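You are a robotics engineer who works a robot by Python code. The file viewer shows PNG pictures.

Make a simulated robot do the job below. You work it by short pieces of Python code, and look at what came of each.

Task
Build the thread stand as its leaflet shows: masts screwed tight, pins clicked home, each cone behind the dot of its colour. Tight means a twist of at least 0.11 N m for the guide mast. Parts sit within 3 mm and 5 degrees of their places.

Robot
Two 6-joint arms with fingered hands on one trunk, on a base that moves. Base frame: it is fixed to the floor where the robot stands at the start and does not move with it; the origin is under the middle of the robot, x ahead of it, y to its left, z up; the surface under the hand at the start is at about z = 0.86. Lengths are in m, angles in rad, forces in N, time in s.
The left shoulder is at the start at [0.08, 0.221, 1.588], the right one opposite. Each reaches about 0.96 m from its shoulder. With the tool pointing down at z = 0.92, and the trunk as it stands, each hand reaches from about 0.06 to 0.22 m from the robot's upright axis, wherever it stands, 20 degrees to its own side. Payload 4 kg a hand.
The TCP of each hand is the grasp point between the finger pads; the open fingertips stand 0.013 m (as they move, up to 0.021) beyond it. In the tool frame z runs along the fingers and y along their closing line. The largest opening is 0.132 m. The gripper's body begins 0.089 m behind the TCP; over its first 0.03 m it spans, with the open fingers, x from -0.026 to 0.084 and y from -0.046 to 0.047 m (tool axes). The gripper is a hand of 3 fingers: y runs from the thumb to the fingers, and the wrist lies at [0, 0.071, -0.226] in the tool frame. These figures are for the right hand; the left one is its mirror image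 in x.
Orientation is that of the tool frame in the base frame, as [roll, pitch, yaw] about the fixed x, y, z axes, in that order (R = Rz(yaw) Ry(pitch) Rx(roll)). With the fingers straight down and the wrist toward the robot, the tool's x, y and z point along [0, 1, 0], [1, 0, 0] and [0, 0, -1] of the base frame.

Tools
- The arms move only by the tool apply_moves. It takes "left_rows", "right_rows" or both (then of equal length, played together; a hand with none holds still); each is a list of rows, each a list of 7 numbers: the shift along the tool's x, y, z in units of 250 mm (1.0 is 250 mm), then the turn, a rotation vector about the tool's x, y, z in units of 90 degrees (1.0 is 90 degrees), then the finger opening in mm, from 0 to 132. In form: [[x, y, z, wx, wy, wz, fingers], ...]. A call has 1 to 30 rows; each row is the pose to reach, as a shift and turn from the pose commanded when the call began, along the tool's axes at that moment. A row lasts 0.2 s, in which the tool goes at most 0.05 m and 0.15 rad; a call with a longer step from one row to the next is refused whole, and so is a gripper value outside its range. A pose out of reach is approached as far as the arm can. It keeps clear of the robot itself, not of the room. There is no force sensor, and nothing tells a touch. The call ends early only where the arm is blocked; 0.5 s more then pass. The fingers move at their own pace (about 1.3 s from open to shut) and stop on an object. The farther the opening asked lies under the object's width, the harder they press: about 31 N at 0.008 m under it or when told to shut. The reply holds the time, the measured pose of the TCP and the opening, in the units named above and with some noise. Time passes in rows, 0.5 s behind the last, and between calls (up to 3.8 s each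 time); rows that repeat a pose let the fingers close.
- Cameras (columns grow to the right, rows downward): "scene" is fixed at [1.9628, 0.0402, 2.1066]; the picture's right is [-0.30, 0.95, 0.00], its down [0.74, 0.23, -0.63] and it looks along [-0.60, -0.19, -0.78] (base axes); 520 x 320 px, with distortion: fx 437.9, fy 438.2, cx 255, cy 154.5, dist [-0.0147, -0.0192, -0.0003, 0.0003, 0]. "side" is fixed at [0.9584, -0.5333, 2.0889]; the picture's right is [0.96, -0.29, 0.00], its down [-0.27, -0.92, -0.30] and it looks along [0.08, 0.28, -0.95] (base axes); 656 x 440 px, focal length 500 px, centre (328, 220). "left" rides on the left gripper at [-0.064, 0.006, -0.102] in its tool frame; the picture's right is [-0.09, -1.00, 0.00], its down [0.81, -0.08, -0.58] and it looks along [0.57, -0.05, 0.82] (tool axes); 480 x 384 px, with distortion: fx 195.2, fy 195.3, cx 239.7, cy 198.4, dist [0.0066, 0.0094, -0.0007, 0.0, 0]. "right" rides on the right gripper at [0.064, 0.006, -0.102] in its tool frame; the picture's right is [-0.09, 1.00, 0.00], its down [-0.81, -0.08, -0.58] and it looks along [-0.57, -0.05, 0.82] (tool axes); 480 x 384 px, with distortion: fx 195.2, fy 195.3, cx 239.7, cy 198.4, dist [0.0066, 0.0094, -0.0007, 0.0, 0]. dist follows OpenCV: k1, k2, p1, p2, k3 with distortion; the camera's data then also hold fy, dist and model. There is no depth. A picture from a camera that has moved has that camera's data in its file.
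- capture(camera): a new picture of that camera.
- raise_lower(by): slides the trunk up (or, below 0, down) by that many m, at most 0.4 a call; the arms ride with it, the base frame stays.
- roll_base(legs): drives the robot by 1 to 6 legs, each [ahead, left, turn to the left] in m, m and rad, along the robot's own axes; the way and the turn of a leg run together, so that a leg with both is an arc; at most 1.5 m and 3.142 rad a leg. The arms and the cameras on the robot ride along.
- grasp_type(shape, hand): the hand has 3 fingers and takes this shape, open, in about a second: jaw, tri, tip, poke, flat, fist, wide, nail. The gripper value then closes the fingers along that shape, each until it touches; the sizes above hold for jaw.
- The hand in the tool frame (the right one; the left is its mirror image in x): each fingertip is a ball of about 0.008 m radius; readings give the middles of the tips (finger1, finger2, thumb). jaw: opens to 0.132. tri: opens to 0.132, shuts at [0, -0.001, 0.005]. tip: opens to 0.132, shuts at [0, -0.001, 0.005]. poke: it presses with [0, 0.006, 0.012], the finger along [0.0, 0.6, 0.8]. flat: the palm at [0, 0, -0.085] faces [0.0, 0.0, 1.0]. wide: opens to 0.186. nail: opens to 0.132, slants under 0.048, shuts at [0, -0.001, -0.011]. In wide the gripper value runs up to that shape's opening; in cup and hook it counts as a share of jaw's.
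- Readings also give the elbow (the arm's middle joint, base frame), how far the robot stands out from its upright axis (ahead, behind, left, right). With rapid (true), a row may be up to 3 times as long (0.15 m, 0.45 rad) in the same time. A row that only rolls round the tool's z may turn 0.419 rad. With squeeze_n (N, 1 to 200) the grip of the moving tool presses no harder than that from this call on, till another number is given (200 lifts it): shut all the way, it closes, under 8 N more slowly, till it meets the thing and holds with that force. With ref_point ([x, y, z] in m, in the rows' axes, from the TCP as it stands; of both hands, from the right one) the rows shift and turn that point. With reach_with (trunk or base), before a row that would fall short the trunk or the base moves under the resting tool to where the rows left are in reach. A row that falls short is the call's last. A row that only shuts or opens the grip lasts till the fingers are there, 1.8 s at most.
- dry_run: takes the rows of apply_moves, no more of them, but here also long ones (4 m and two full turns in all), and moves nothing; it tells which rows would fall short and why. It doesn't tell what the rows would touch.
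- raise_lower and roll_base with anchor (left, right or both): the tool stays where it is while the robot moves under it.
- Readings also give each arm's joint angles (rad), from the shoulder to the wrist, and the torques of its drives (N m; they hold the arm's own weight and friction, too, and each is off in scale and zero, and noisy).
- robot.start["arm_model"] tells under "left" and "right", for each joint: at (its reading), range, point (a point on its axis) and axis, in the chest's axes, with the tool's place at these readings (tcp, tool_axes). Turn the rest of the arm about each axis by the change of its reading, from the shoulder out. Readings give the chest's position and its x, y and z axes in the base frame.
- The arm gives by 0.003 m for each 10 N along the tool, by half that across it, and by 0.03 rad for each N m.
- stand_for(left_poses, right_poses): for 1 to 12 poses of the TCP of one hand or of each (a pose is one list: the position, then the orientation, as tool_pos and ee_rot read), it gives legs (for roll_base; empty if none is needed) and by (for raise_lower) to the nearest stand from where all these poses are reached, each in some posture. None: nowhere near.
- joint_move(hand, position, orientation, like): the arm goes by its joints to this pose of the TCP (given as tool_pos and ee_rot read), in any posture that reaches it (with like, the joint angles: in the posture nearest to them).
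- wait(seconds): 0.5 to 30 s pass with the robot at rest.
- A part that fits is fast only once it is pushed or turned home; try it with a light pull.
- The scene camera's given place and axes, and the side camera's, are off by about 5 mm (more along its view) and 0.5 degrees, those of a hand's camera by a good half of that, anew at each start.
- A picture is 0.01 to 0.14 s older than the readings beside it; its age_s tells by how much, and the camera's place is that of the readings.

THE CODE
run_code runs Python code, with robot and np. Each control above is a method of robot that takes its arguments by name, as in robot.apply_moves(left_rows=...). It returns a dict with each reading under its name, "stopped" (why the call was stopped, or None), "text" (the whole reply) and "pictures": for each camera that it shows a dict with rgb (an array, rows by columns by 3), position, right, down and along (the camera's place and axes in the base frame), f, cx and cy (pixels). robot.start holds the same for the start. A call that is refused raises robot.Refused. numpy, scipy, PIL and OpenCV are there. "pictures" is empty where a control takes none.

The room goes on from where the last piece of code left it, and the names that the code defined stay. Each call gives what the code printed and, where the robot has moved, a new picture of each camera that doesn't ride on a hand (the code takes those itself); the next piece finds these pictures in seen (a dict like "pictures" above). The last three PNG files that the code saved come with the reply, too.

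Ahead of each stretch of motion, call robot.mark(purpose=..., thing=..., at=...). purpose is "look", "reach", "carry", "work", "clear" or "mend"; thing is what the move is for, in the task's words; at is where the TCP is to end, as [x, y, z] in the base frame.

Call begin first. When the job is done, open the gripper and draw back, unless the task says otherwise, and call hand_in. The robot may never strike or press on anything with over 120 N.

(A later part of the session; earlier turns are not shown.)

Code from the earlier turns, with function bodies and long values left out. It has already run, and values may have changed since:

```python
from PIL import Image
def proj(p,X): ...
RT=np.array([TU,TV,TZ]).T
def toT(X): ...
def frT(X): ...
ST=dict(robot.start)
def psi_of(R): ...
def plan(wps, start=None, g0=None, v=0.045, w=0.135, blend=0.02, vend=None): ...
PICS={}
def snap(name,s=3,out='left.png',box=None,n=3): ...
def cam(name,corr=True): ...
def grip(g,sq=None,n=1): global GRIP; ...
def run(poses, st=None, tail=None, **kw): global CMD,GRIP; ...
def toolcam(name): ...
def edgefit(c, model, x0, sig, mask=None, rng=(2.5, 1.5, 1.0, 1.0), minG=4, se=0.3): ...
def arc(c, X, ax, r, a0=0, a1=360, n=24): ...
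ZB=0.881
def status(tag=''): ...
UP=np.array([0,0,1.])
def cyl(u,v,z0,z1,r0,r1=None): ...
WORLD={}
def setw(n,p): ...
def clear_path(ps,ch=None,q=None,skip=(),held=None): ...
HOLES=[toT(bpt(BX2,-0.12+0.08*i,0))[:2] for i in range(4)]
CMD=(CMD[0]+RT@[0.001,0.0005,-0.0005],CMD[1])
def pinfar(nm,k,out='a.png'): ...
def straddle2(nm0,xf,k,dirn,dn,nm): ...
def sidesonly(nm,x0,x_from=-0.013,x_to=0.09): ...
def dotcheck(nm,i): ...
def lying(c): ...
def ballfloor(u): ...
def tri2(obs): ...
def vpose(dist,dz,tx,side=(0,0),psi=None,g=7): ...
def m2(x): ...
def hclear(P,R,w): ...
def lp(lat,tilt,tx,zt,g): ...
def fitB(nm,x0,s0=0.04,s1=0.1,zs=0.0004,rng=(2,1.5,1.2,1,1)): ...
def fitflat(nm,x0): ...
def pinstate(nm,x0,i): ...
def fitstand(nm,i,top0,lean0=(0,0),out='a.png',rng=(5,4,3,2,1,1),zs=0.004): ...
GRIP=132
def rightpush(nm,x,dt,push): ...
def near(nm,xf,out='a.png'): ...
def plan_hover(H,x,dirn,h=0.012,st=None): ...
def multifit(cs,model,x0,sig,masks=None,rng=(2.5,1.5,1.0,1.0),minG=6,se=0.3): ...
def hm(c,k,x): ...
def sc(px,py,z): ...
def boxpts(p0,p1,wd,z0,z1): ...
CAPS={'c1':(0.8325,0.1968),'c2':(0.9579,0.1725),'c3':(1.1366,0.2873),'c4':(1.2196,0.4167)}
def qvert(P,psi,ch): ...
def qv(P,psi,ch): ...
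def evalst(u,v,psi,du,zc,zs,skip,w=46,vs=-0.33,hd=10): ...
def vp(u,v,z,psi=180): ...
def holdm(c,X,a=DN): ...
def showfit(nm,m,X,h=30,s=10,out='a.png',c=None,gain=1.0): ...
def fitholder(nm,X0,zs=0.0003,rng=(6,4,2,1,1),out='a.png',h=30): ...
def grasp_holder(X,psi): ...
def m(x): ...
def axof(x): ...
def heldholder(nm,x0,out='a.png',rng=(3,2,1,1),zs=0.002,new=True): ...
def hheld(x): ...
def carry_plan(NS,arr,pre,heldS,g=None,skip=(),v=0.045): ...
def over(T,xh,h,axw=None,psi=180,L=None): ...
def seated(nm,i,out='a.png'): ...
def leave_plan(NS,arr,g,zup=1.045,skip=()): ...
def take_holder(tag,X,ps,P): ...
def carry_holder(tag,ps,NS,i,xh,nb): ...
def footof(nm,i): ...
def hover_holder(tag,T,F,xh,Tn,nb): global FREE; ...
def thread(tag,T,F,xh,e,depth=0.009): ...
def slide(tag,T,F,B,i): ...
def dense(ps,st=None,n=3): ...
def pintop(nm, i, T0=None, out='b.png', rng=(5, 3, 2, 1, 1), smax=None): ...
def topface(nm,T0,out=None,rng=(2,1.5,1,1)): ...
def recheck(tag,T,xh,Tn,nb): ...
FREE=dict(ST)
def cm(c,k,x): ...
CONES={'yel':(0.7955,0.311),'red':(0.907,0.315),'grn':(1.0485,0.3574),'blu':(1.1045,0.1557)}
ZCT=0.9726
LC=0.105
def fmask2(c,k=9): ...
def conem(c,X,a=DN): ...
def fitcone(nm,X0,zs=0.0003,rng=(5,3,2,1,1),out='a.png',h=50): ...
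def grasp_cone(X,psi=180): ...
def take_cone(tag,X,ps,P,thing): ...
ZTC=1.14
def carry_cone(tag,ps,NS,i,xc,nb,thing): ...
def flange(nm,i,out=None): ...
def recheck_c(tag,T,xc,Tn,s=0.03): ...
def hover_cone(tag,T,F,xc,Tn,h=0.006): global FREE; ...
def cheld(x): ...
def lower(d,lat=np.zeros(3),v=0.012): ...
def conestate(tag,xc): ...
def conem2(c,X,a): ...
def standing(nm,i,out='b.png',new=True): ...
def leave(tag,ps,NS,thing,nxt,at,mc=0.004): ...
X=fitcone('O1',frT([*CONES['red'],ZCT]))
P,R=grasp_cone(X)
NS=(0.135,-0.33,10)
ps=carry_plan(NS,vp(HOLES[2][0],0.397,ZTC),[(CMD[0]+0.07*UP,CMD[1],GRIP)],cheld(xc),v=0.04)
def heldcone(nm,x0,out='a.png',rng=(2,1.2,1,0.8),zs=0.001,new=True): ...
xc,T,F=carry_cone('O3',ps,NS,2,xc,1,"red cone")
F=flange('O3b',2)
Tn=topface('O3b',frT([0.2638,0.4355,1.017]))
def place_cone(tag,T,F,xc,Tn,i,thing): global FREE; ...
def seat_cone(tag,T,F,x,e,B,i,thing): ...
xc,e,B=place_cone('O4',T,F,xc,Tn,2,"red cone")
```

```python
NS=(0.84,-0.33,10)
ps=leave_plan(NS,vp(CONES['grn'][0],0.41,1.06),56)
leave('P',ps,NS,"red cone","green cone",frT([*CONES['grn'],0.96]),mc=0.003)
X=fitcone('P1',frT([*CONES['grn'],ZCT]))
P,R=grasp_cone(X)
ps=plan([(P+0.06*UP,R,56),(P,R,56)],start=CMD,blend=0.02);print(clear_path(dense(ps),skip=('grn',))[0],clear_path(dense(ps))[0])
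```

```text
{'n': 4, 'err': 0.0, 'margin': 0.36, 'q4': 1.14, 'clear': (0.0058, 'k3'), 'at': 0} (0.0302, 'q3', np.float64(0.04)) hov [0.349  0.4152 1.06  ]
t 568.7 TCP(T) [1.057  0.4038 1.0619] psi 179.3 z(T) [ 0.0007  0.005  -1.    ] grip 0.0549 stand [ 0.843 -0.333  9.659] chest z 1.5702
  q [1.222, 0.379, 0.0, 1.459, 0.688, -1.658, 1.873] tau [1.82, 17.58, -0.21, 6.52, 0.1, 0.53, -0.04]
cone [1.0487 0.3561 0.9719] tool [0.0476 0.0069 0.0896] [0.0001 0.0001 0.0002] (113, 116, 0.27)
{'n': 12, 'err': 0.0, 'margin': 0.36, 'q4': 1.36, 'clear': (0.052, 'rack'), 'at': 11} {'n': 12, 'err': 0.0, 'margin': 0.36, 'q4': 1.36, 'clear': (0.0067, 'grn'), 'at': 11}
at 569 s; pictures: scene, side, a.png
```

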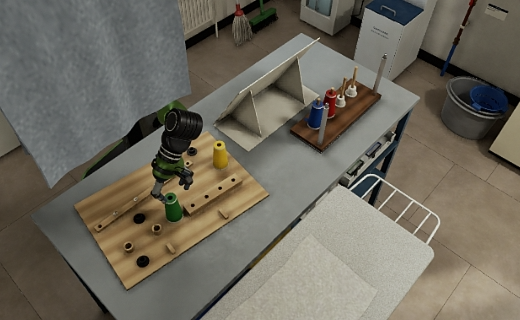

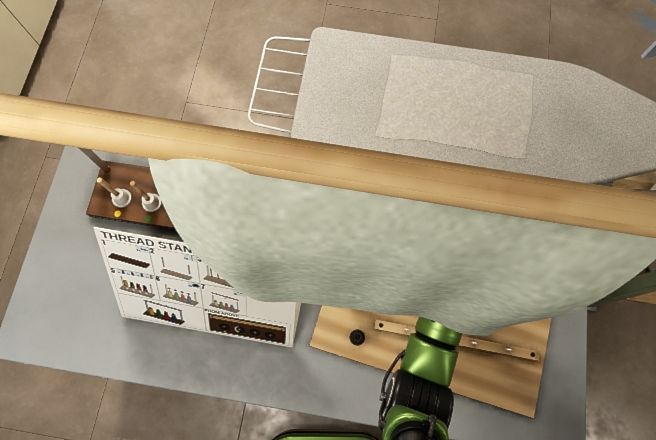

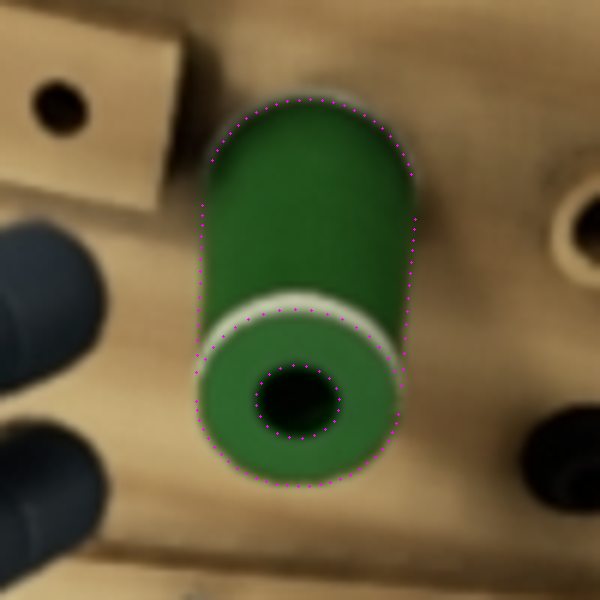

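```python
xc=take_cone('P2',X,ps,P,"green cone")
WORLD.pop('grn',None)
NS=(0.055,-0.33,10)
ps=carry_plan(NS,vp(HOLES[1][0],0.395,ZTC),[(CMD[0]+0.08*UP,CMD[1],GRIP)],cheld(xc),v=0.04);print(clear_path(dense(ps),held=cheld(xc))[0])
```

```text
cone [1.0489 0.3569 0.9721] tool [-0.0013  0.0022 -0.014 ] [0.     0.0001 0.0001] (112, 116, 0.32)
offset [-0.0013  0.0009 -0.001 ]
 psi 179.9 TCP [1.0514 0.3571 0.9587] lag mm [ 1.4  1.1 -0.2] rot lag [ 0.004   0.0026 -0.0016] tau [7.19, 0.24, 0.37, -0.05] w 0.0352 tips [[-12.1, 25.6, 5.0], [12.1, 23.9, 5.6], [-0.3, -24.5, 3.4]]
P2b top(tool) [-0.0004  0.0018 -0.0133] tilt [ 0.016  -0.0007] bottom [0.0013 0.0017 0.0917] (104, 136, 0.31)
{'n': 6, 'err': 0.0, 'margin': 0.19, 'q4': 1.42, 'clear': (0.0091, 'rack'), 'at': 0} (0.0332, 'q2', np.float64(1.0)) hov [1.0587 0.3906 1.14  ]
{'n': 18, 'err': 0.0, 'margin': 0.19, 'q4': 1.38, 'clear': (0.0091, 'rack'), 'at': 2}
at 572 s; pictures: scene, side, b.png, a.png
```

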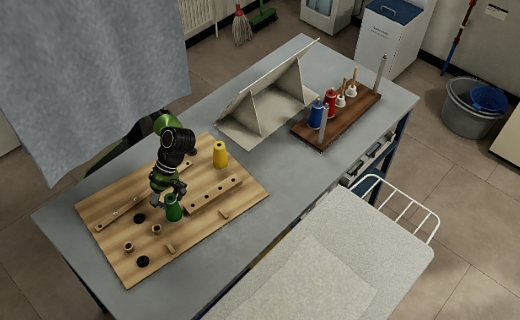

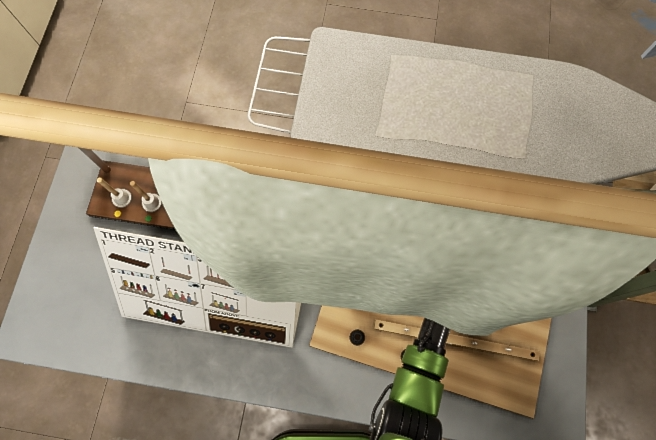

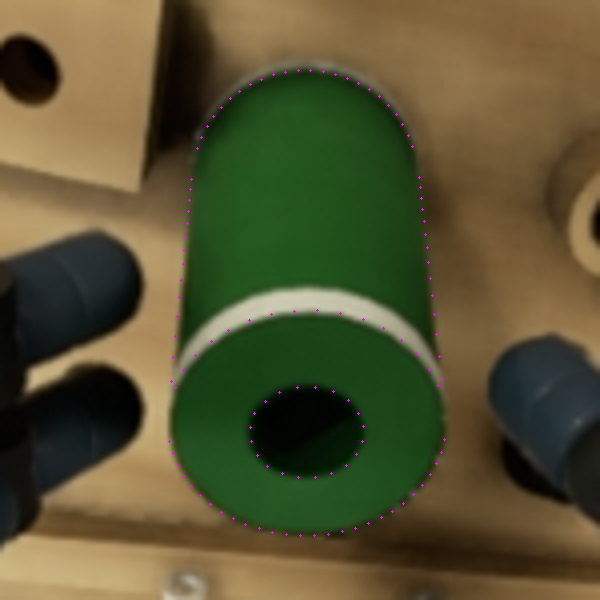

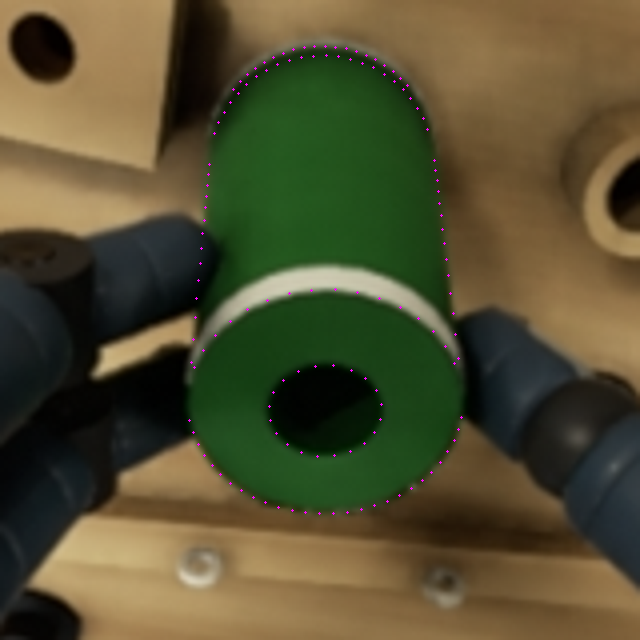

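```python
xc[3]=-0.006
xc,T,F=carry_cone('P3',ps,NS,1,xc,0,"green cone")
F=flange('P3b',1);Tn=topface('P3b',frT([0.1850,0.4325,1.017]),rng=(3,2,1,1))
```

```text
P3a top(tool) [-0.0006  0.0017 -0.0134] tilt [-0.0073 -0.0064] bottom [-0.0014  0.0011  0.0916] (122, 136, 0.21)
 psi 179.9 TCP [1.06   0.3928 1.1412] lag mm [1.3 2.2 1.2] rot lag [0.004  0.0026 0.0043] tau [6.15, 0.26, 0.49, 0.02] w 0.0348 tips [[-12.1, 25.6, 5.0], [12.1, 23.9, 5.6], [0.0, -23.7, 2.9]]
t 578.0 TCP(T) [0.2525 0.3999 1.1414] psi -179.5 z(T) [ 0.0004  0.003  -1.    ] grip 0.0348 stand [ 0.041 -0.327  9.487] chest z 1.5702
  q [1.208, 0.405, 0.0, 1.653, 0.705, -1.815, 2.033] tau [1.98, 18.09, -0.15, 6.62, 0.21, 0.65, -0.09]
P3b top(tool) [-0.0006  0.0018 -0.0133] tilt [-0.0073 -0.0064] bottom [-0.0013  0.0011  0.0917] (118, 136, 0.26)
pin 2 top [0.2635 0.437  1.017 ] foot [0.2672 0.4322 0.881 ] lean [-0.0037  0.0049  0.136 ] (69, 70, 0.24)
holder 2 centre [0.2653 0.4349 0.881 ] (46, 48, 0.22)
face [0.1867 0.4309 1.017 ] (26, 28, 0.47)
at 578 s; pictures: scene, side, a.png, b.png, c.png
```

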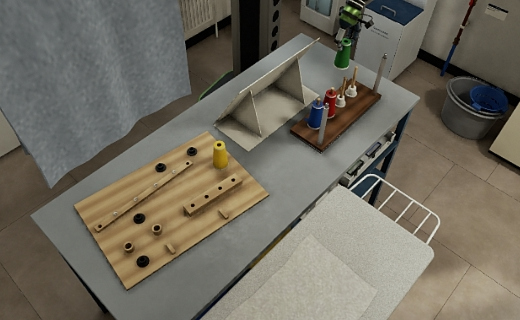

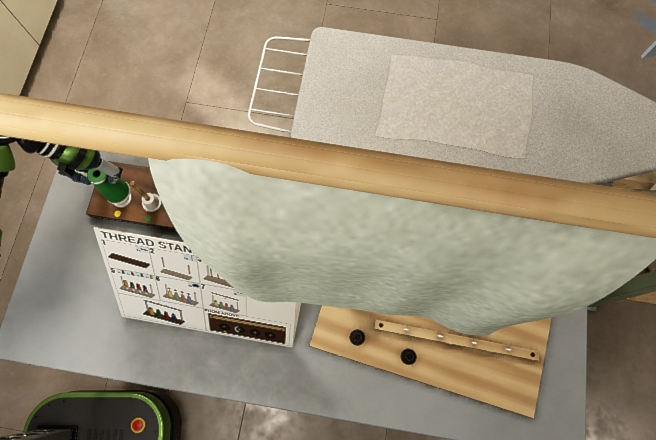

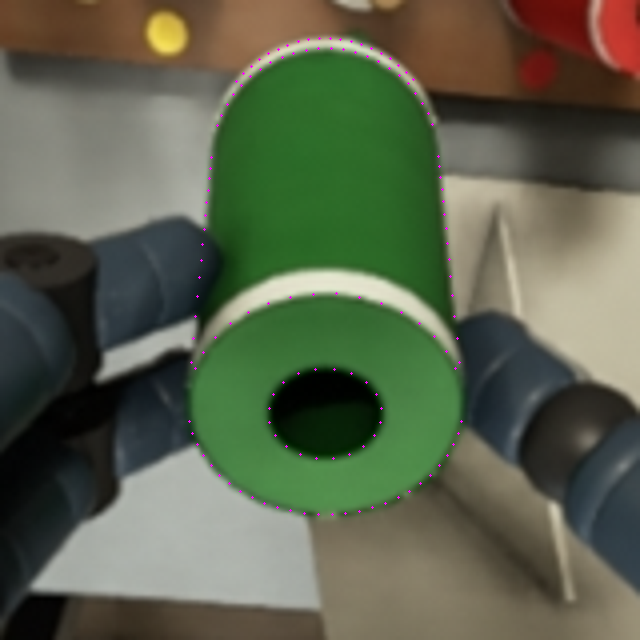

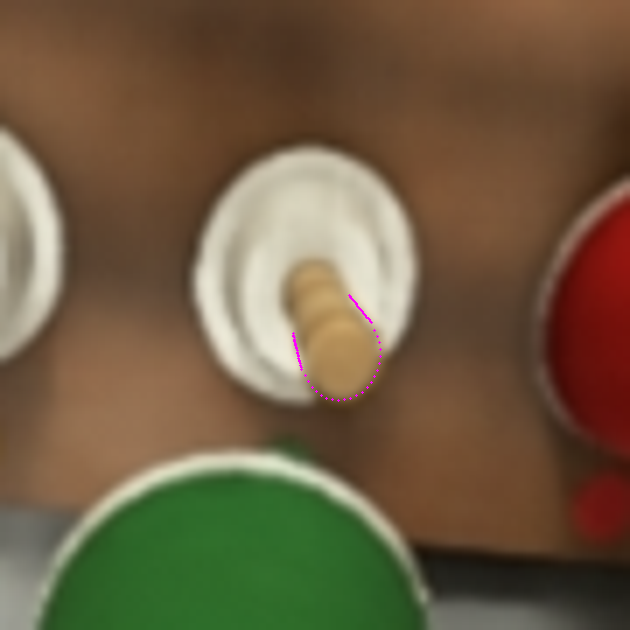

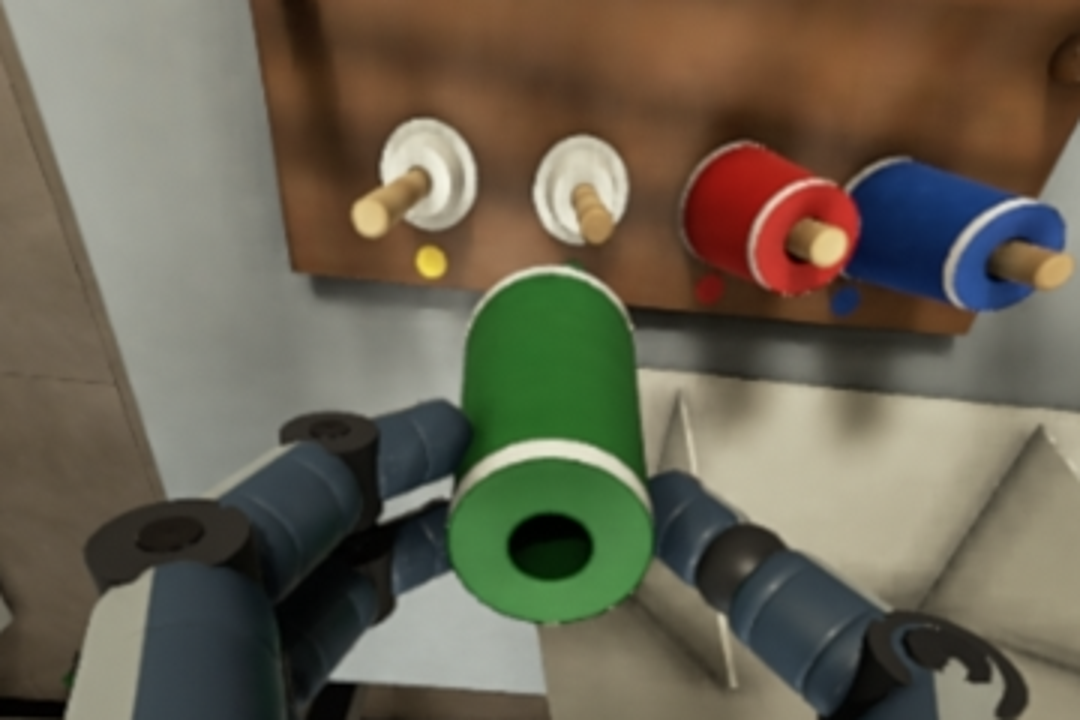

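```python
T=T+RT@np.array([0.0002,-0.0006,0])
xc,e,B=place_cone('P4',T,F,xc,Tn,1,"green cone")
seat_cone('P4',T,F,xc,e,B,1,"green cone")
```

```text
{'n': 15, 'err': 0.0, 'margin': 0.2, 'q4': 1.37, 'clear': (0.0367, 'k3'), 'at': 14}
 psi 180.0 TCP [0.2669 0.4342 1.0886] lag mm [ 1.5 -1.5 -0.1] rot lag [ 0.0033  0.0032 -0.0007] tau [7.31, 0.24, 0.4, 0.02] w 0.0348 tips [[-12.1, 25.6, 5.0], [12.1, 23.9, 5.6], [0.0, -23.7, 2.9]]
P4a top(tool) [-0.0006  0.0018 -0.0133] tilt [-0.0068 -0.0072] bottom [-0.0013  0.0011  0.0917] (110, 136, 0.26)
face [0.1874 0.4297 1.017 ] (23, 28, 0.48)
bottom [0.2656 0.4345 0.9965] shift [ 0.0007 -0.0012  0.    ] err [-0.0015  0.0013  0.0205] axis [-0.0018  0.0022 -1.    ] Fz -0.0
 psi 180.0 TCP [0.2647 0.4354 1.0853] lag mm [ 0.8 -1.7  0.6] rot lag [ 0.0033  0.0032 -0.0007] tau [6.75, 0.24, 0.59, -0.11] w 0.0348 tips [[-12.1, 25.6, 5.0], [12.1, 23.9, 5.6], [0.0, -23.7, 2.9]]
P4b top(tool) [-0.0007  0.0018 -0.0134] tilt [-0.0064 -0.0071] bottom [-0.0013  0.0011  0.0916] (110, 136, 0.25)
face [0.1872 0.4312 1.017 ] (27, 28, 0.41)
bottom [0.263  0.4361 0.9931] shift [0.0005 0.0003 0.    ] err [0.0009 0.0006 0.0239] axis [-0.0025  0.0028 -1.    ] Fz 0.6
{'n': 11, 'err': 0.0, 'margin': 0.36, 'q4': 1.07, 'clear': (0.013, 'k3'), 'at': 10}
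 psi 179.8 TCP [0.2666 0.4346 0.9776] lag mm [ 0.5 -1.3  0.4] rot lag [ 0.0033  0.0032 -0.0027] tau [6.4, 0.13, 0.58, -0.15] w 0.0348 tips [[-12.1, 25.6, 5.0], [12.1, 23.9, 5.6], [0.0, -23.7, 2.9]]
P4c top(tool) [-0.0008  0.0018 -0.0141] tilt [-0.0066 -0.0082] bottom [-0.0015  0.0009  0.0909] (110, 136, 0.21)
bottom [0.2649 0.4354 0.8866] axis [-0.0018  0.0019 -1.    ] Fz 1.8
 psi 180.0 TCP [0.2663 0.4349 0.9769] lag mm [ 0.3 -1.  -0.3] rot lag [ 0.0033  0.0032 -0.0007] tau [7.06, 0.17, 0.29, -0.05] w 0.0489 tips [[-12.5, 32.9, 5.2], [11.5, 31.9, 4.9], [-0.1, -32.7, 3.9]]
cone top [0.2643 0.4341 0.9906] bottom [0.2641 0.435  0.8856] axis [-0.002   0.0082 -1.    ] (104, 124, 0.23)
at 585 s; pictures: scene, side, a.png, b.png
```

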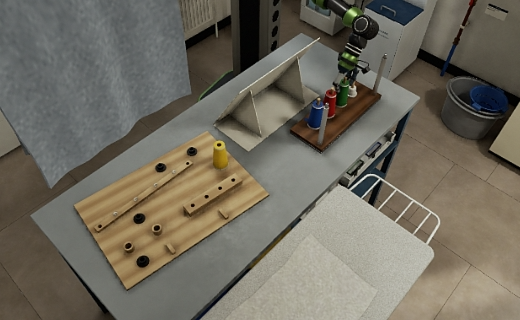

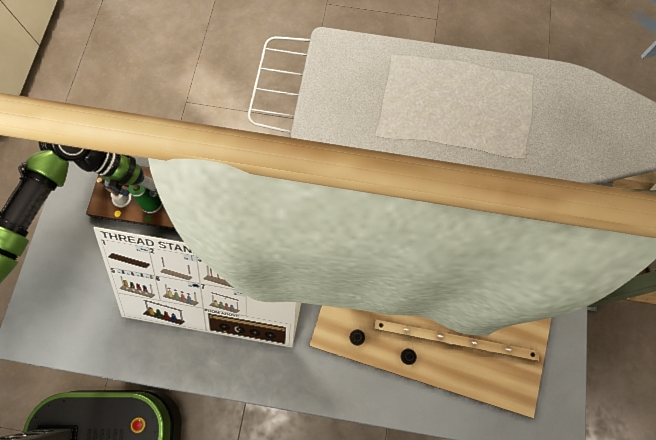

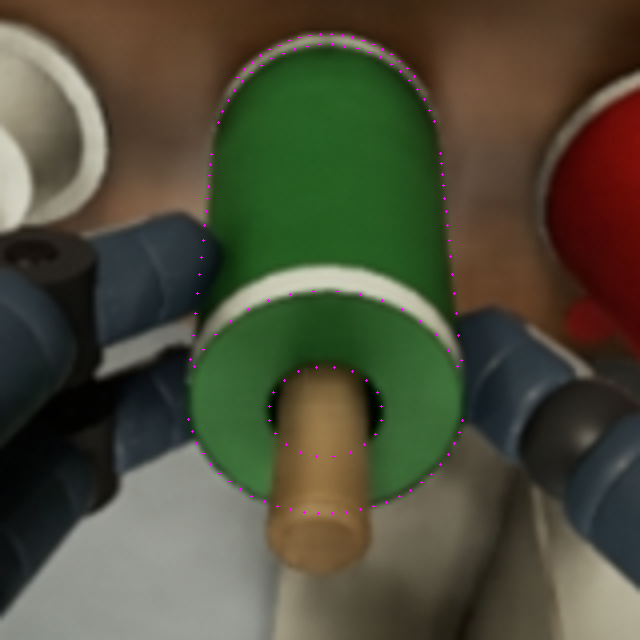

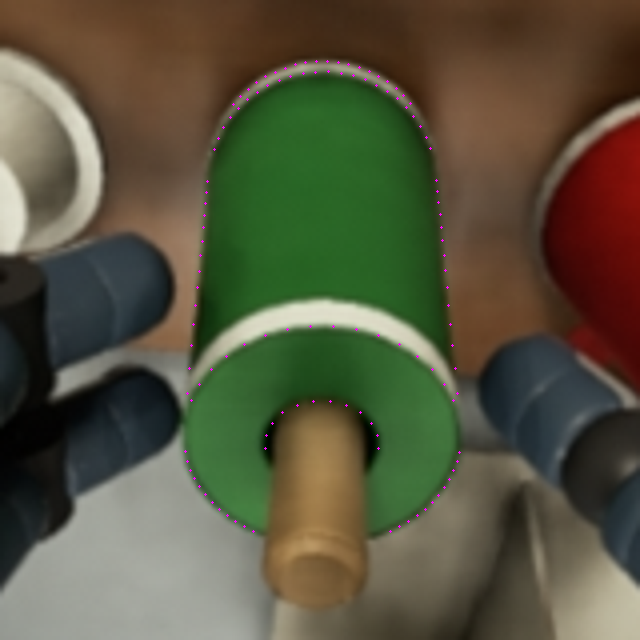

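```python
u,v=CONES['yel']
for psi in (150,180,205,220,235):
    print(psi,[evalst(u,v,psi,du,1.57,((0.959,0),(1.02,0),(1.06,0.1)),('yel',),w=56) for du in (0.0,0.08,0.16)])
```

```text
150 [('q4min 1.27 q6min -2.20 q1 1.62 q7 1.11', (0.0242, 'leaflet:arm')), ('q4min 1.31 q6min -2.11 q1 1.45 q7 1.25', (0.0242, 'leaflet:arm')), ('q4min 1.30 q6min -1.99 q1 1.27 q7 1.38', (0.0242, 'leaflet:arm'))]
180 [('q4min 1.42 q6min -1.92 q1 1.67 q7 1.57', (0.0053, 'leaflet:arm')), ('q4min 1.46 q6min -1.81 q1 1.48 q7 1.69', (0.0053, 'leaflet:arm')), ('q4min 1.46 q6min -1.71 q1 1.28 q7 1.81', (0.0053, 'leaflet:arm'))]
205 [('q4min 1.54 q6min -1.66 q1 1.67 q7 1.92', (0.0099, 'leaflet:arm')), ('q4min 1.58 q6min -1.57 q1 1.47 q7 2.05', (0.0099, 'leaflet:arm')), ('q4min 1.57 q6min -1.47 q1 1.26 q7 2.18', (0.0099, 'leaflet:arm'))]
220 [('q4min 1.61 q6min -1.51 q1 1.65 q7 2.14', (0.0209, 'leaflet:arm')), ('q4min 1.64 q6min -1.43 q1 1.44 q7 2.28', (0.0209, 'leaflet:arm')), ('q4min 1.63 q6min -1.35 q1 1.22 q7 2.43', (0.0209, 'leaflet:arm'))]
235 [('q4min 1.66 q6min -1.38 q1 1.63 q7 2.38', (0.0352, 'leaflet:arm')), ('q4min 1.69 q6min -1.32 q1 1.40 q7 2.54', (0.0352, 'leaflet:arm')), ('q4min 1.66 q6min -1.26 q1 1.18 q7 2.70', (0.0352, 'leaflet:arm'))]
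at 585 s; pictures: none, as the robot has not moved
```

```python
NS=(0.64,-0.33,10)
ps=leave_plan(NS,vp(CONES['yel'][0]+0.005,0.41,1.06),56)
leave('Q',ps,NS,"green cone","yellow cone",frT([*CONES['yel'],0.96]),mc=0.003)
X=fitcone('Q1',frT([*CONES['yel'],ZCT]))
P,R=grasp_cone(X,232)
ps=plan([(P+0.055*UP,R,56),(P,R,56)],start=CMD,blend=0.015);print(clear_path(dense(ps),skip=('yel',)),clear_path(dense(ps))[0])
for p in ps: print(toT(p[0]),round(psi_of(p[1])))
```

```text
{'n': 4, 'err': 0.0, 'margin': 0.3, 'q4': 1.15, 'clear': (0.0062, 'k2'), 'at': 0} (0.0306, 'q2', np.float64(0.17)) hov [0.2088 0.4117 1.06  ]
t 590.3 TCP(T) [0.8116 0.4066 1.0597] psi 179.4 z(T) [-0.0006  0.001  -1.    ] grip 0.0549 stand [ 0.649 -0.334  9.831] chest z 1.5717
  q [1.302, 0.365, 0.0, 1.47, 0.703, -1.714, 1.808] tau [1.74, 17.19, -0.19, 6.29, 0.16, 0.48, -0.02]
cone [0.7969 0.3087 0.9727] tool [0.0979 0.0139 0.086 ] [0.0001 0.0002 0.0002] (113, 116, 0.34)
({'n': 27, 'err': 0.0, 'margin': 0.31, 'q4': 1.48, 'clear': (0.0346, 'leaflet:arm'), 'at': 26}, array([ 1.2139, -0.0586,  0.    ,  1.7117,  0.3467, -1.0399,  2.5818])) {'n': 27, 'err': 0.0, 'margin': 0.31, 'q4': 1.48, 'clear': (0.0019, 'yel'), 'at': 26}
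[0.8105 0.3989 1.0561] -176
[0.8085 0.3848 1.0496] -169
[0.8065 0.3707 1.043 ] -161
[0.8044 0.3566 1.0365] -153
[0.8024 0.3426 1.03  ] -146
[0.8004 0.3285 1.0234] -138
[0.7984 0.3144 1.0168] -131
[0.7977 0.3097 0.9797] -128
[0.7977 0.3097 0.9597] -128
at 590 s; pictures: scene, side, a.png
```

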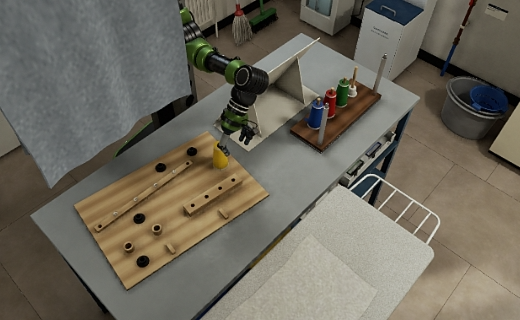

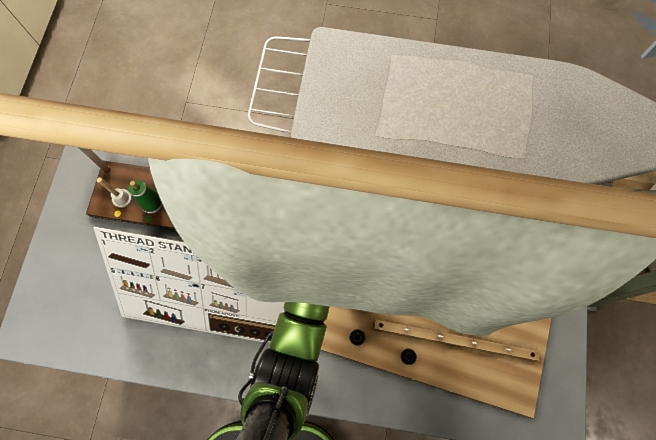

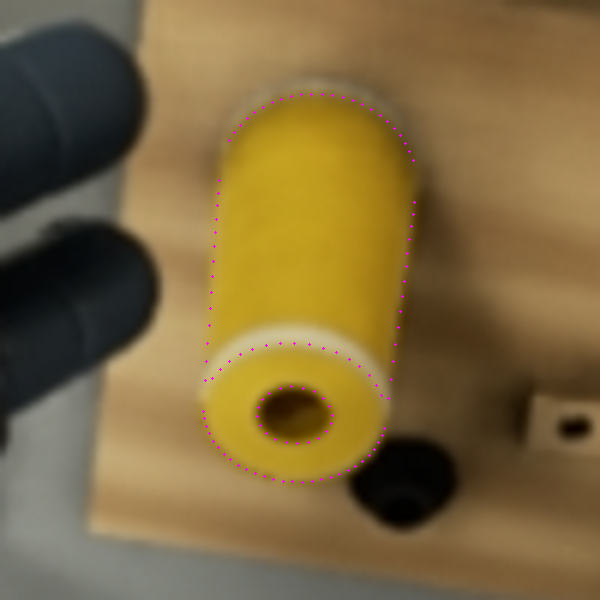

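```python
xc=take_cone('Q2',X,ps,P,"yellow cone")
WORLD.pop('yel',None)
NS=(0.0,-0.33,10)
ps=carry_plan(NS,vp(HOLES[0][0],0.392,ZTC),[(CMD[0]+0.06*UP,CMD[1],GRIP)],cheld(xc),v=0.04);print(clear_path(dense(ps),held=cheld(xc))[0])
```

```text
cone [0.7976 0.3087 0.9722] tool [-0.0024  0.002  -0.0155] [0.     0.0001 0.0001] (110, 116, 0.4)
offset [-0.0024  0.0007 -0.0025]
 psi -128.0 TCP [0.7992 0.3109 0.9575] lag mm [ 3.9  0.3 -2.2] rot lag [-0.003   0.0036  0.0008] tau [7.51, -0.02, 0.79, -0.01] w 0.0348 tips [[-12.4, 25.1, 5.3], [11.3, 25.2, 5.0], [0.0, -25.5, 3.8]]
Q2b top(tool) [ 0.0008  0.0023 -0.0146] tilt [-0.0074 -0.0092] bottom [0.0001 0.0014 0.0904] (126, 136, 0.36)
{'n': 10, 'err': 0.0, 'margin': 0.16, 'q4': 1.68, 'clear': (0.0455, 'leaflet:arm'), 'at': 0} (0.0346, 'q1', np.float64(1.0)) hov [0.8373 0.3873 1.14  ]
{'n': 30, 'err': 0.0, 'margin': 0.16, 'q4': 1.68, 'clear': (0.0367, 'leaflet:arm'), 'at': 0}
at 594 s; pictures: scene, side, b.png, a.png
```

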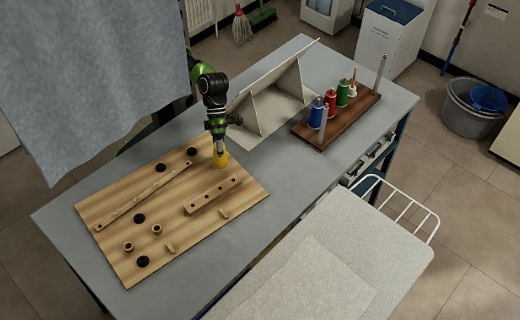

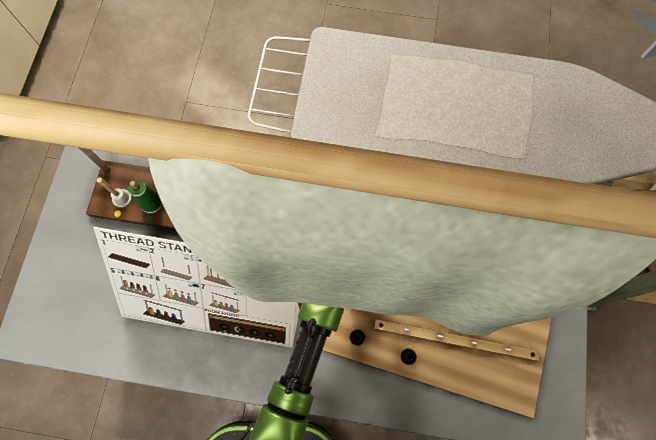

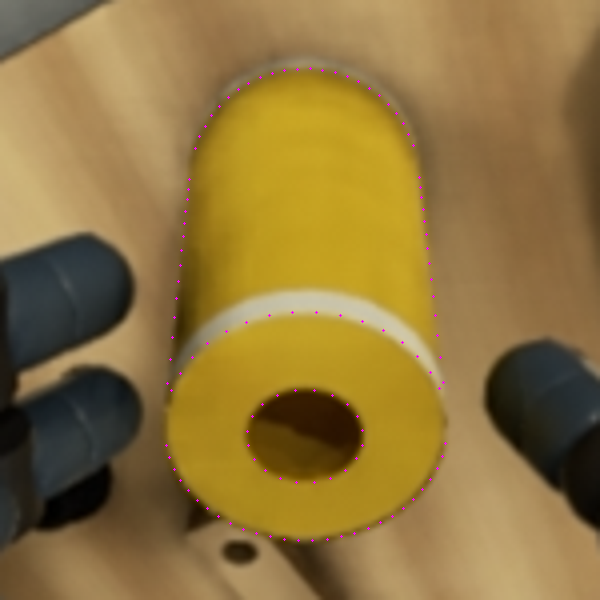

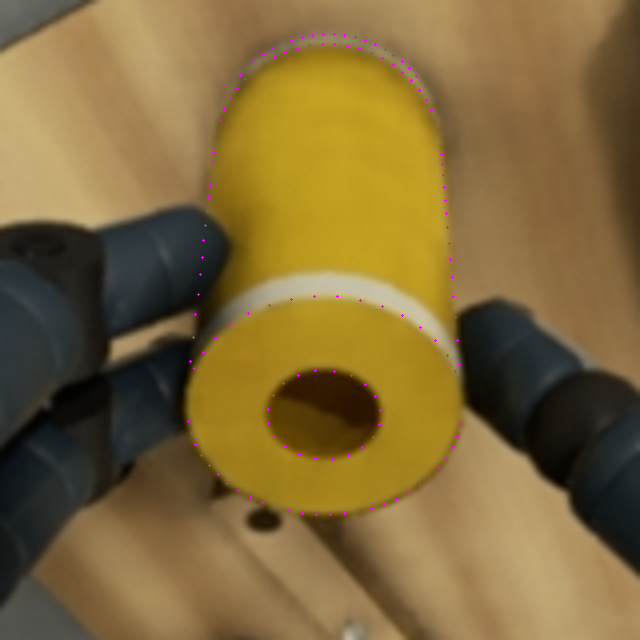

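```python
xc,T,F=carry_cone('Q3',ps,NS,0,xc,1,"yellow cone")
F=flange('Q3b',0);Tn=topface('Q3b',frT([0.2635,0.4355,1.017]),rng=(3,2,1,1))
```

```text
Q3a top(tool) [ 0.001   0.0023 -0.0137] tilt [ 0.0038 -0.0128] bottom [0.0014 0.0009 0.0913] (121, 136, 0.2)
 psi 179.9 TCP [0.84   0.3857 1.1389] lag mm [ 2.7 -1.6 -1.1] rot lag [-0.004  -0.0026  0.0013] tau [6.85, 0.24, 0.43, -0.03] w 0.0347 tips [[-12.4, 25.1, 5.3], [11.3, 25.2, 5.0], [0.2, -25.2, 4.0]]
t 602.0 TCP(T) [0.1798 0.3925 1.1392] psi -179.8 z(T) [-0.0036 -0.     -1.    ] grip 0.0349 stand [-0.008 -0.328 10.232] chest z 1.5701
  q [1.244, 0.377, 0.0, 1.693, 0.721, -1.854, 2.012] tau [1.43, 17.78, -0.4, 6.57, 0.08, 0.66, 0.01]
Q3b top(tool) [ 0.0013  0.002  -0.0137] tilt [-0.011  -0.0069] bottom [0.0002 0.0012 0.0913] (125, 136, 0.18)
pin 1 top [0.1867 0.4315 1.017 ] foot [0.1868 0.4321 0.881 ] lean [-0.0001 -0.0006  0.136 ] (69, 70, 0.2)
holder 1 centre [0.1862 0.4334 0.881 ] (43, 48, 0.1)
face [0.2633 0.4364 1.017 ] (27, 28, 0.46)
at 602 s; pictures: scene, side, a.png, b.png, c.png
```

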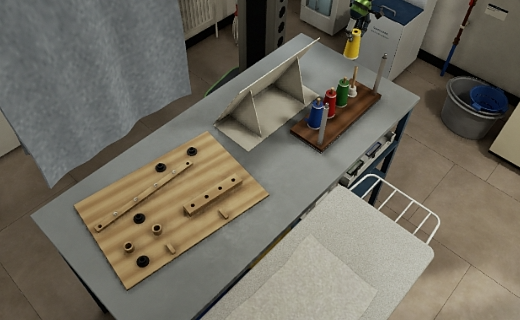

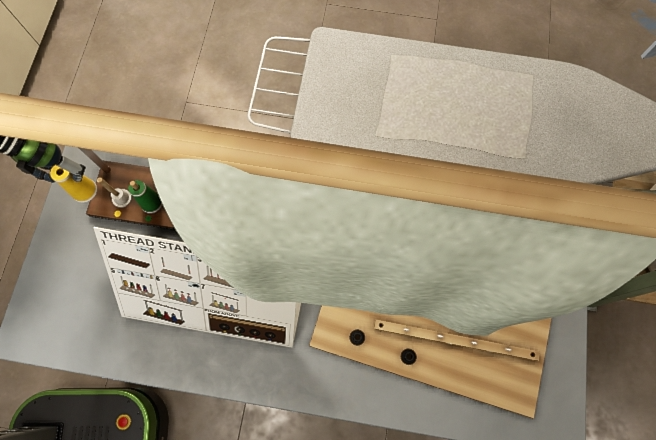

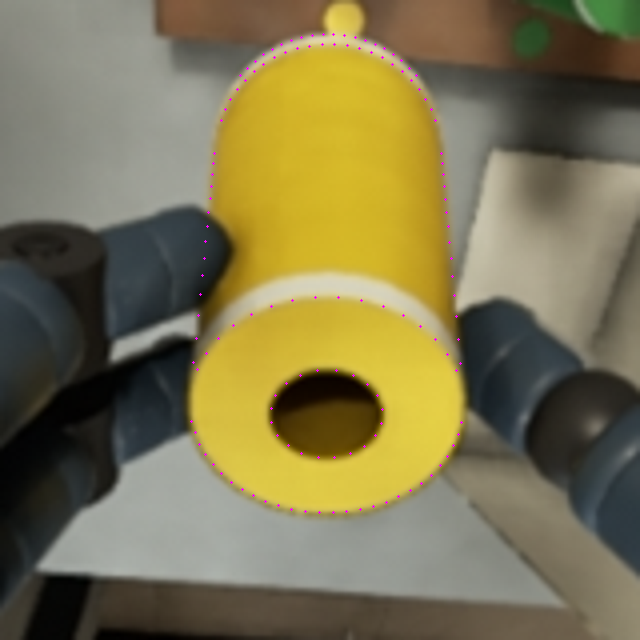

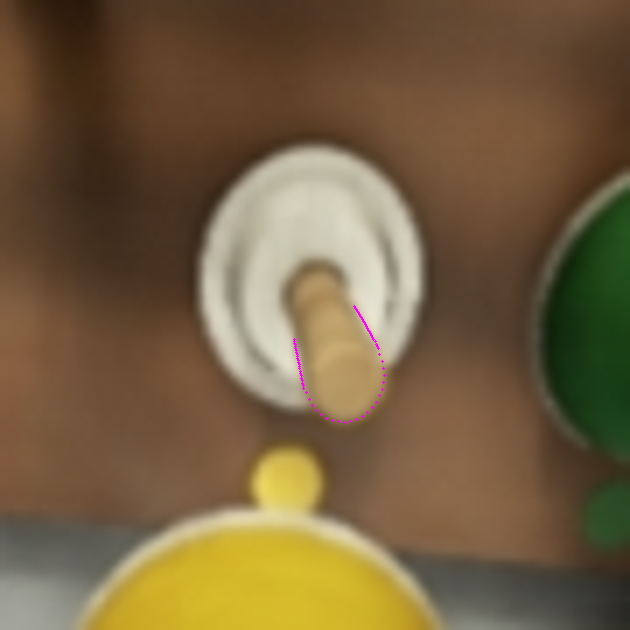

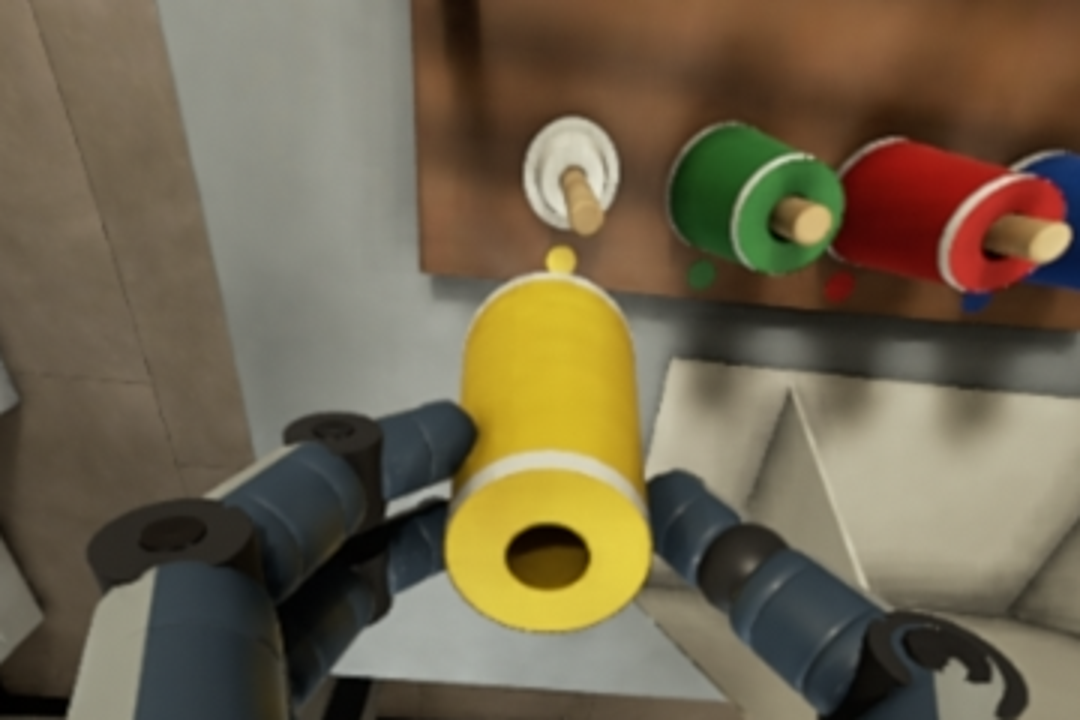

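```python
xc,e,B=place_cone('Q4',T,F,xc,Tn,0,"yellow cone")
seat_cone('Q4',T,F,xc,e,B,0,"yellow cone")
```

```text
{'n': 15, 'err': 0.0, 'margin': 0.16, 'q4': 1.41, 'clear': (0.0341, 'k2'), 'at': 14}
 psi -179.8 TCP [0.1895 0.4333 1.0876] lag mm [ 0.8  0.6 -0.7] rot lag [0.003  0.0037 0.0033] tau [7.32, 0.21, 0.52, -0.11] w 0.0349 tips [[-12.4, 25.1, 5.3], [11.3, 25.2, 5.0], [0.2, -25.2, 4.0]]
Q4a top(tool) [ 0.0013  0.002  -0.0137] tilt [-0.0115 -0.0071] bottom [0.0001 0.0012 0.0913] (117, 136, 0.2)
face [0.263  0.4363 1.017 ] (25, 28, 0.58)
bottom [0.187  0.4315 0.996 ] shift [-0.0003 -0.0001  0.    ] err [-0.0006  0.      0.021 ] axis [-0.0043  0.0025 -1.    ] Fz -0.0
{'n': 11, 'err': 0.0, 'margin': 0.31, 'q4': 1.09, 'clear': (0.0116, 'k2'), 'at': 10}
 psi -179.8 TCP [0.1882 0.4344 0.9778] lag mm [ 0.5 -0.3 -0. ] rot lag [0.005  0.0037 0.0033] tau [6.78, 0.28, 0.42, -0.08] w 0.0351 tips [[-11.4, 23.9, 4.3], [11.3, 25.2, 5.0], [0.2, -25.2, 4.0]]
Q4c top(tool) [ 0.0017  0.0017 -0.0136] tilt [-0.0291  0.0001] bottom [-0.0013  0.0017  0.0913] (112, 136, 0.19)
bottom [0.1864 0.4347 0.8855] axis [-0.0098  0.0217 -0.9997] Fz -0.1
 psi -179.8 TCP [0.1882 0.4343 0.9782] lag mm [ 0.4 -0.3  0.4] rot lag [0.005  0.0037 0.0033] tau [6.51, 0.23, 0.31, -0.06] w 0.0478 tips [[-11.5, 32.9, 4.7], [12.4, 32.4, 5.4], [-0.4, -33.7, 4.2]]
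cone top [0.1858 0.4338 0.9897] bottom [0.1857 0.4352 0.8847] axis [-0.0012  0.0136 -1.    ] (112, 124, 0.16)
at 607 s; pictures: scene, side, a.png, b.png
```

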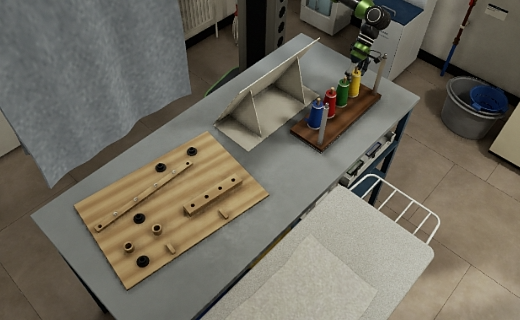

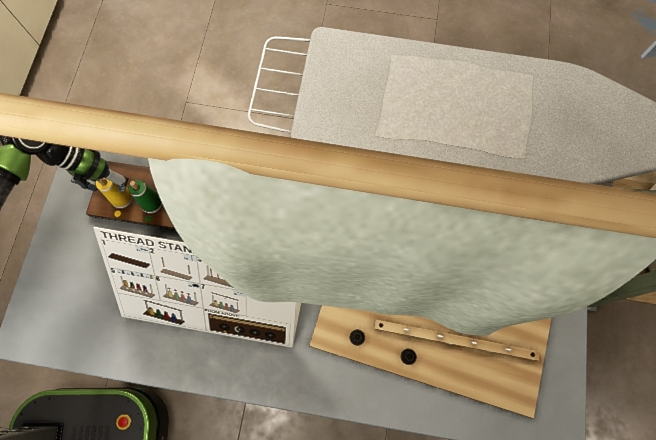

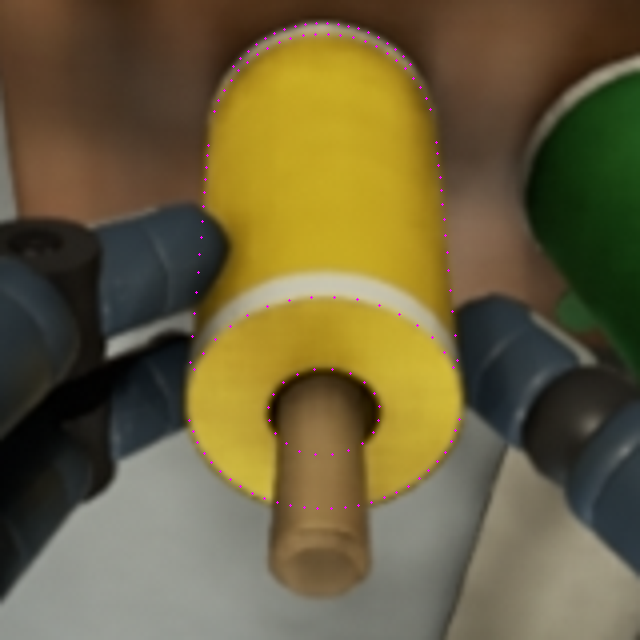

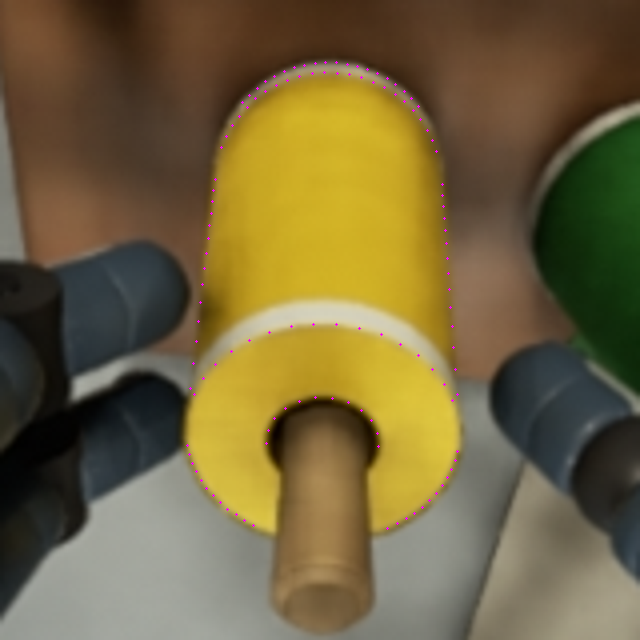

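```python
tiles=[];CV={}
for k,(u,v) in CAPS.items():
    L=[]
    for nm in PICS:
        try: c=cam(nm)
        except: continue
        X=frT([u,v,0.876]);d=X-c['position']
        if d@c['along']<0.05: continue
        uv=proj(c,X)
        if 25<uv[0]<455 and 25<uv[1]<350:
            D=np.linalg.norm(d);h=max(2,int(0.008*195/D));px=c['rgb'][int(uv[1])-h:int(uv[1])+h+1,int(uv[0])-h:int(uv[0])+h+1].reshape(-1,3).mean(0)
            H=int(0.03*195/D);ring=np.array([c['rgb'][min(383,int(uv[1]+H*np.sin(t))),min(479,int(uv[0]+H*np.cos(t)))] for t in np.arange(0,6.28,0.4)]).astype(int)
            if px.max()<50 and ((ring[:,0]-ring[:,2])>20).mean()>0.7: L.append((round(float(D),3),nm,round(float(np.degrees(np.arcsin(-d[2]/D)))),uv.astype(int).tolist()))
    L.sort();CV[k]=L;print(k,L[:8]);t=[]
    for d,nm,el,uv in L[:4]:
        h=int(0.034*195/d*1.2);im=PICS[nm]['rgb']/255.;t.append(np.array(Image.fromarray((255*im**0.55).astype(np.uint8)).crop((uv[0]-h,uv[1]-h,uv[0]+h,uv[1]+h)).resize((300,300),Image.BICUBIC)))
    while len(t)<4: t.append(np.zeros((300,300,3),np.uint8))
    tiles.append(np.hstack(t))
Image.fromarray(np.vstack(tiles)).save('a.png')
```

```text
c1 [(0.358, 'P2b', 31, [72, 241]), (0.365, 'J4', 28, [227, 296]), (0.397, 'Q1', 46, [243, 228]), (0.405, 'O1', 45, [190, 224]), (0.426, 'J1', 46, [234, 228]), (0.502, 'C8', 18, [43, 108]), (0.515, 'C7', 22, [62, 139]), (0.527, 'M3a', 35, [51, 203])]
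c2 [(0.235, 'N2b', 51, [76, 107]), (0.236, 'N2a', 51, [76, 107]), (0.259, 'N3', 55, [94, 100]), (0.281, 'O2a', 41, [268, 244]), (0.282, 'O2b', 41, [268, 244]), (0.32, 'P2a', 35, [168, 258]), (0.328, 'Q2a', 34, [223, 272]), (0.331, 'Q2b', 33, [223, 273])]
c3 [(0.162, 'L2b', 49, [115, 164]), (0.267, 'K2a', 28, [315, 289]), (0.268, 'A6', 77, [189, 74]), (0.313, 'O2a', 36, [453, 184]), (0.313, 'O2b', 36, [453, 185]), (0.322, 'A3', 46, [244, 51]), (0.341, 'N1', 57, [255, 189]), (0.343, 'A5', 82, [210, 75])]
c4 [(0.248, 'C7', 52, [282, 246]), (0.274, 'C10', 66, [289, 153]), (0.275, 'C9', 66, [288, 153]), (0.276, 'C2', 64, [284, 166]), (0.282, 'C11', 66, [287, 151]), (0.283, 'C12', 67, [287, 151]), (0.29, 'L1', 78, [237, 114]), (0.29, 'M1', 80, [228, 102])]
at 607 s; pictures: a.png
```

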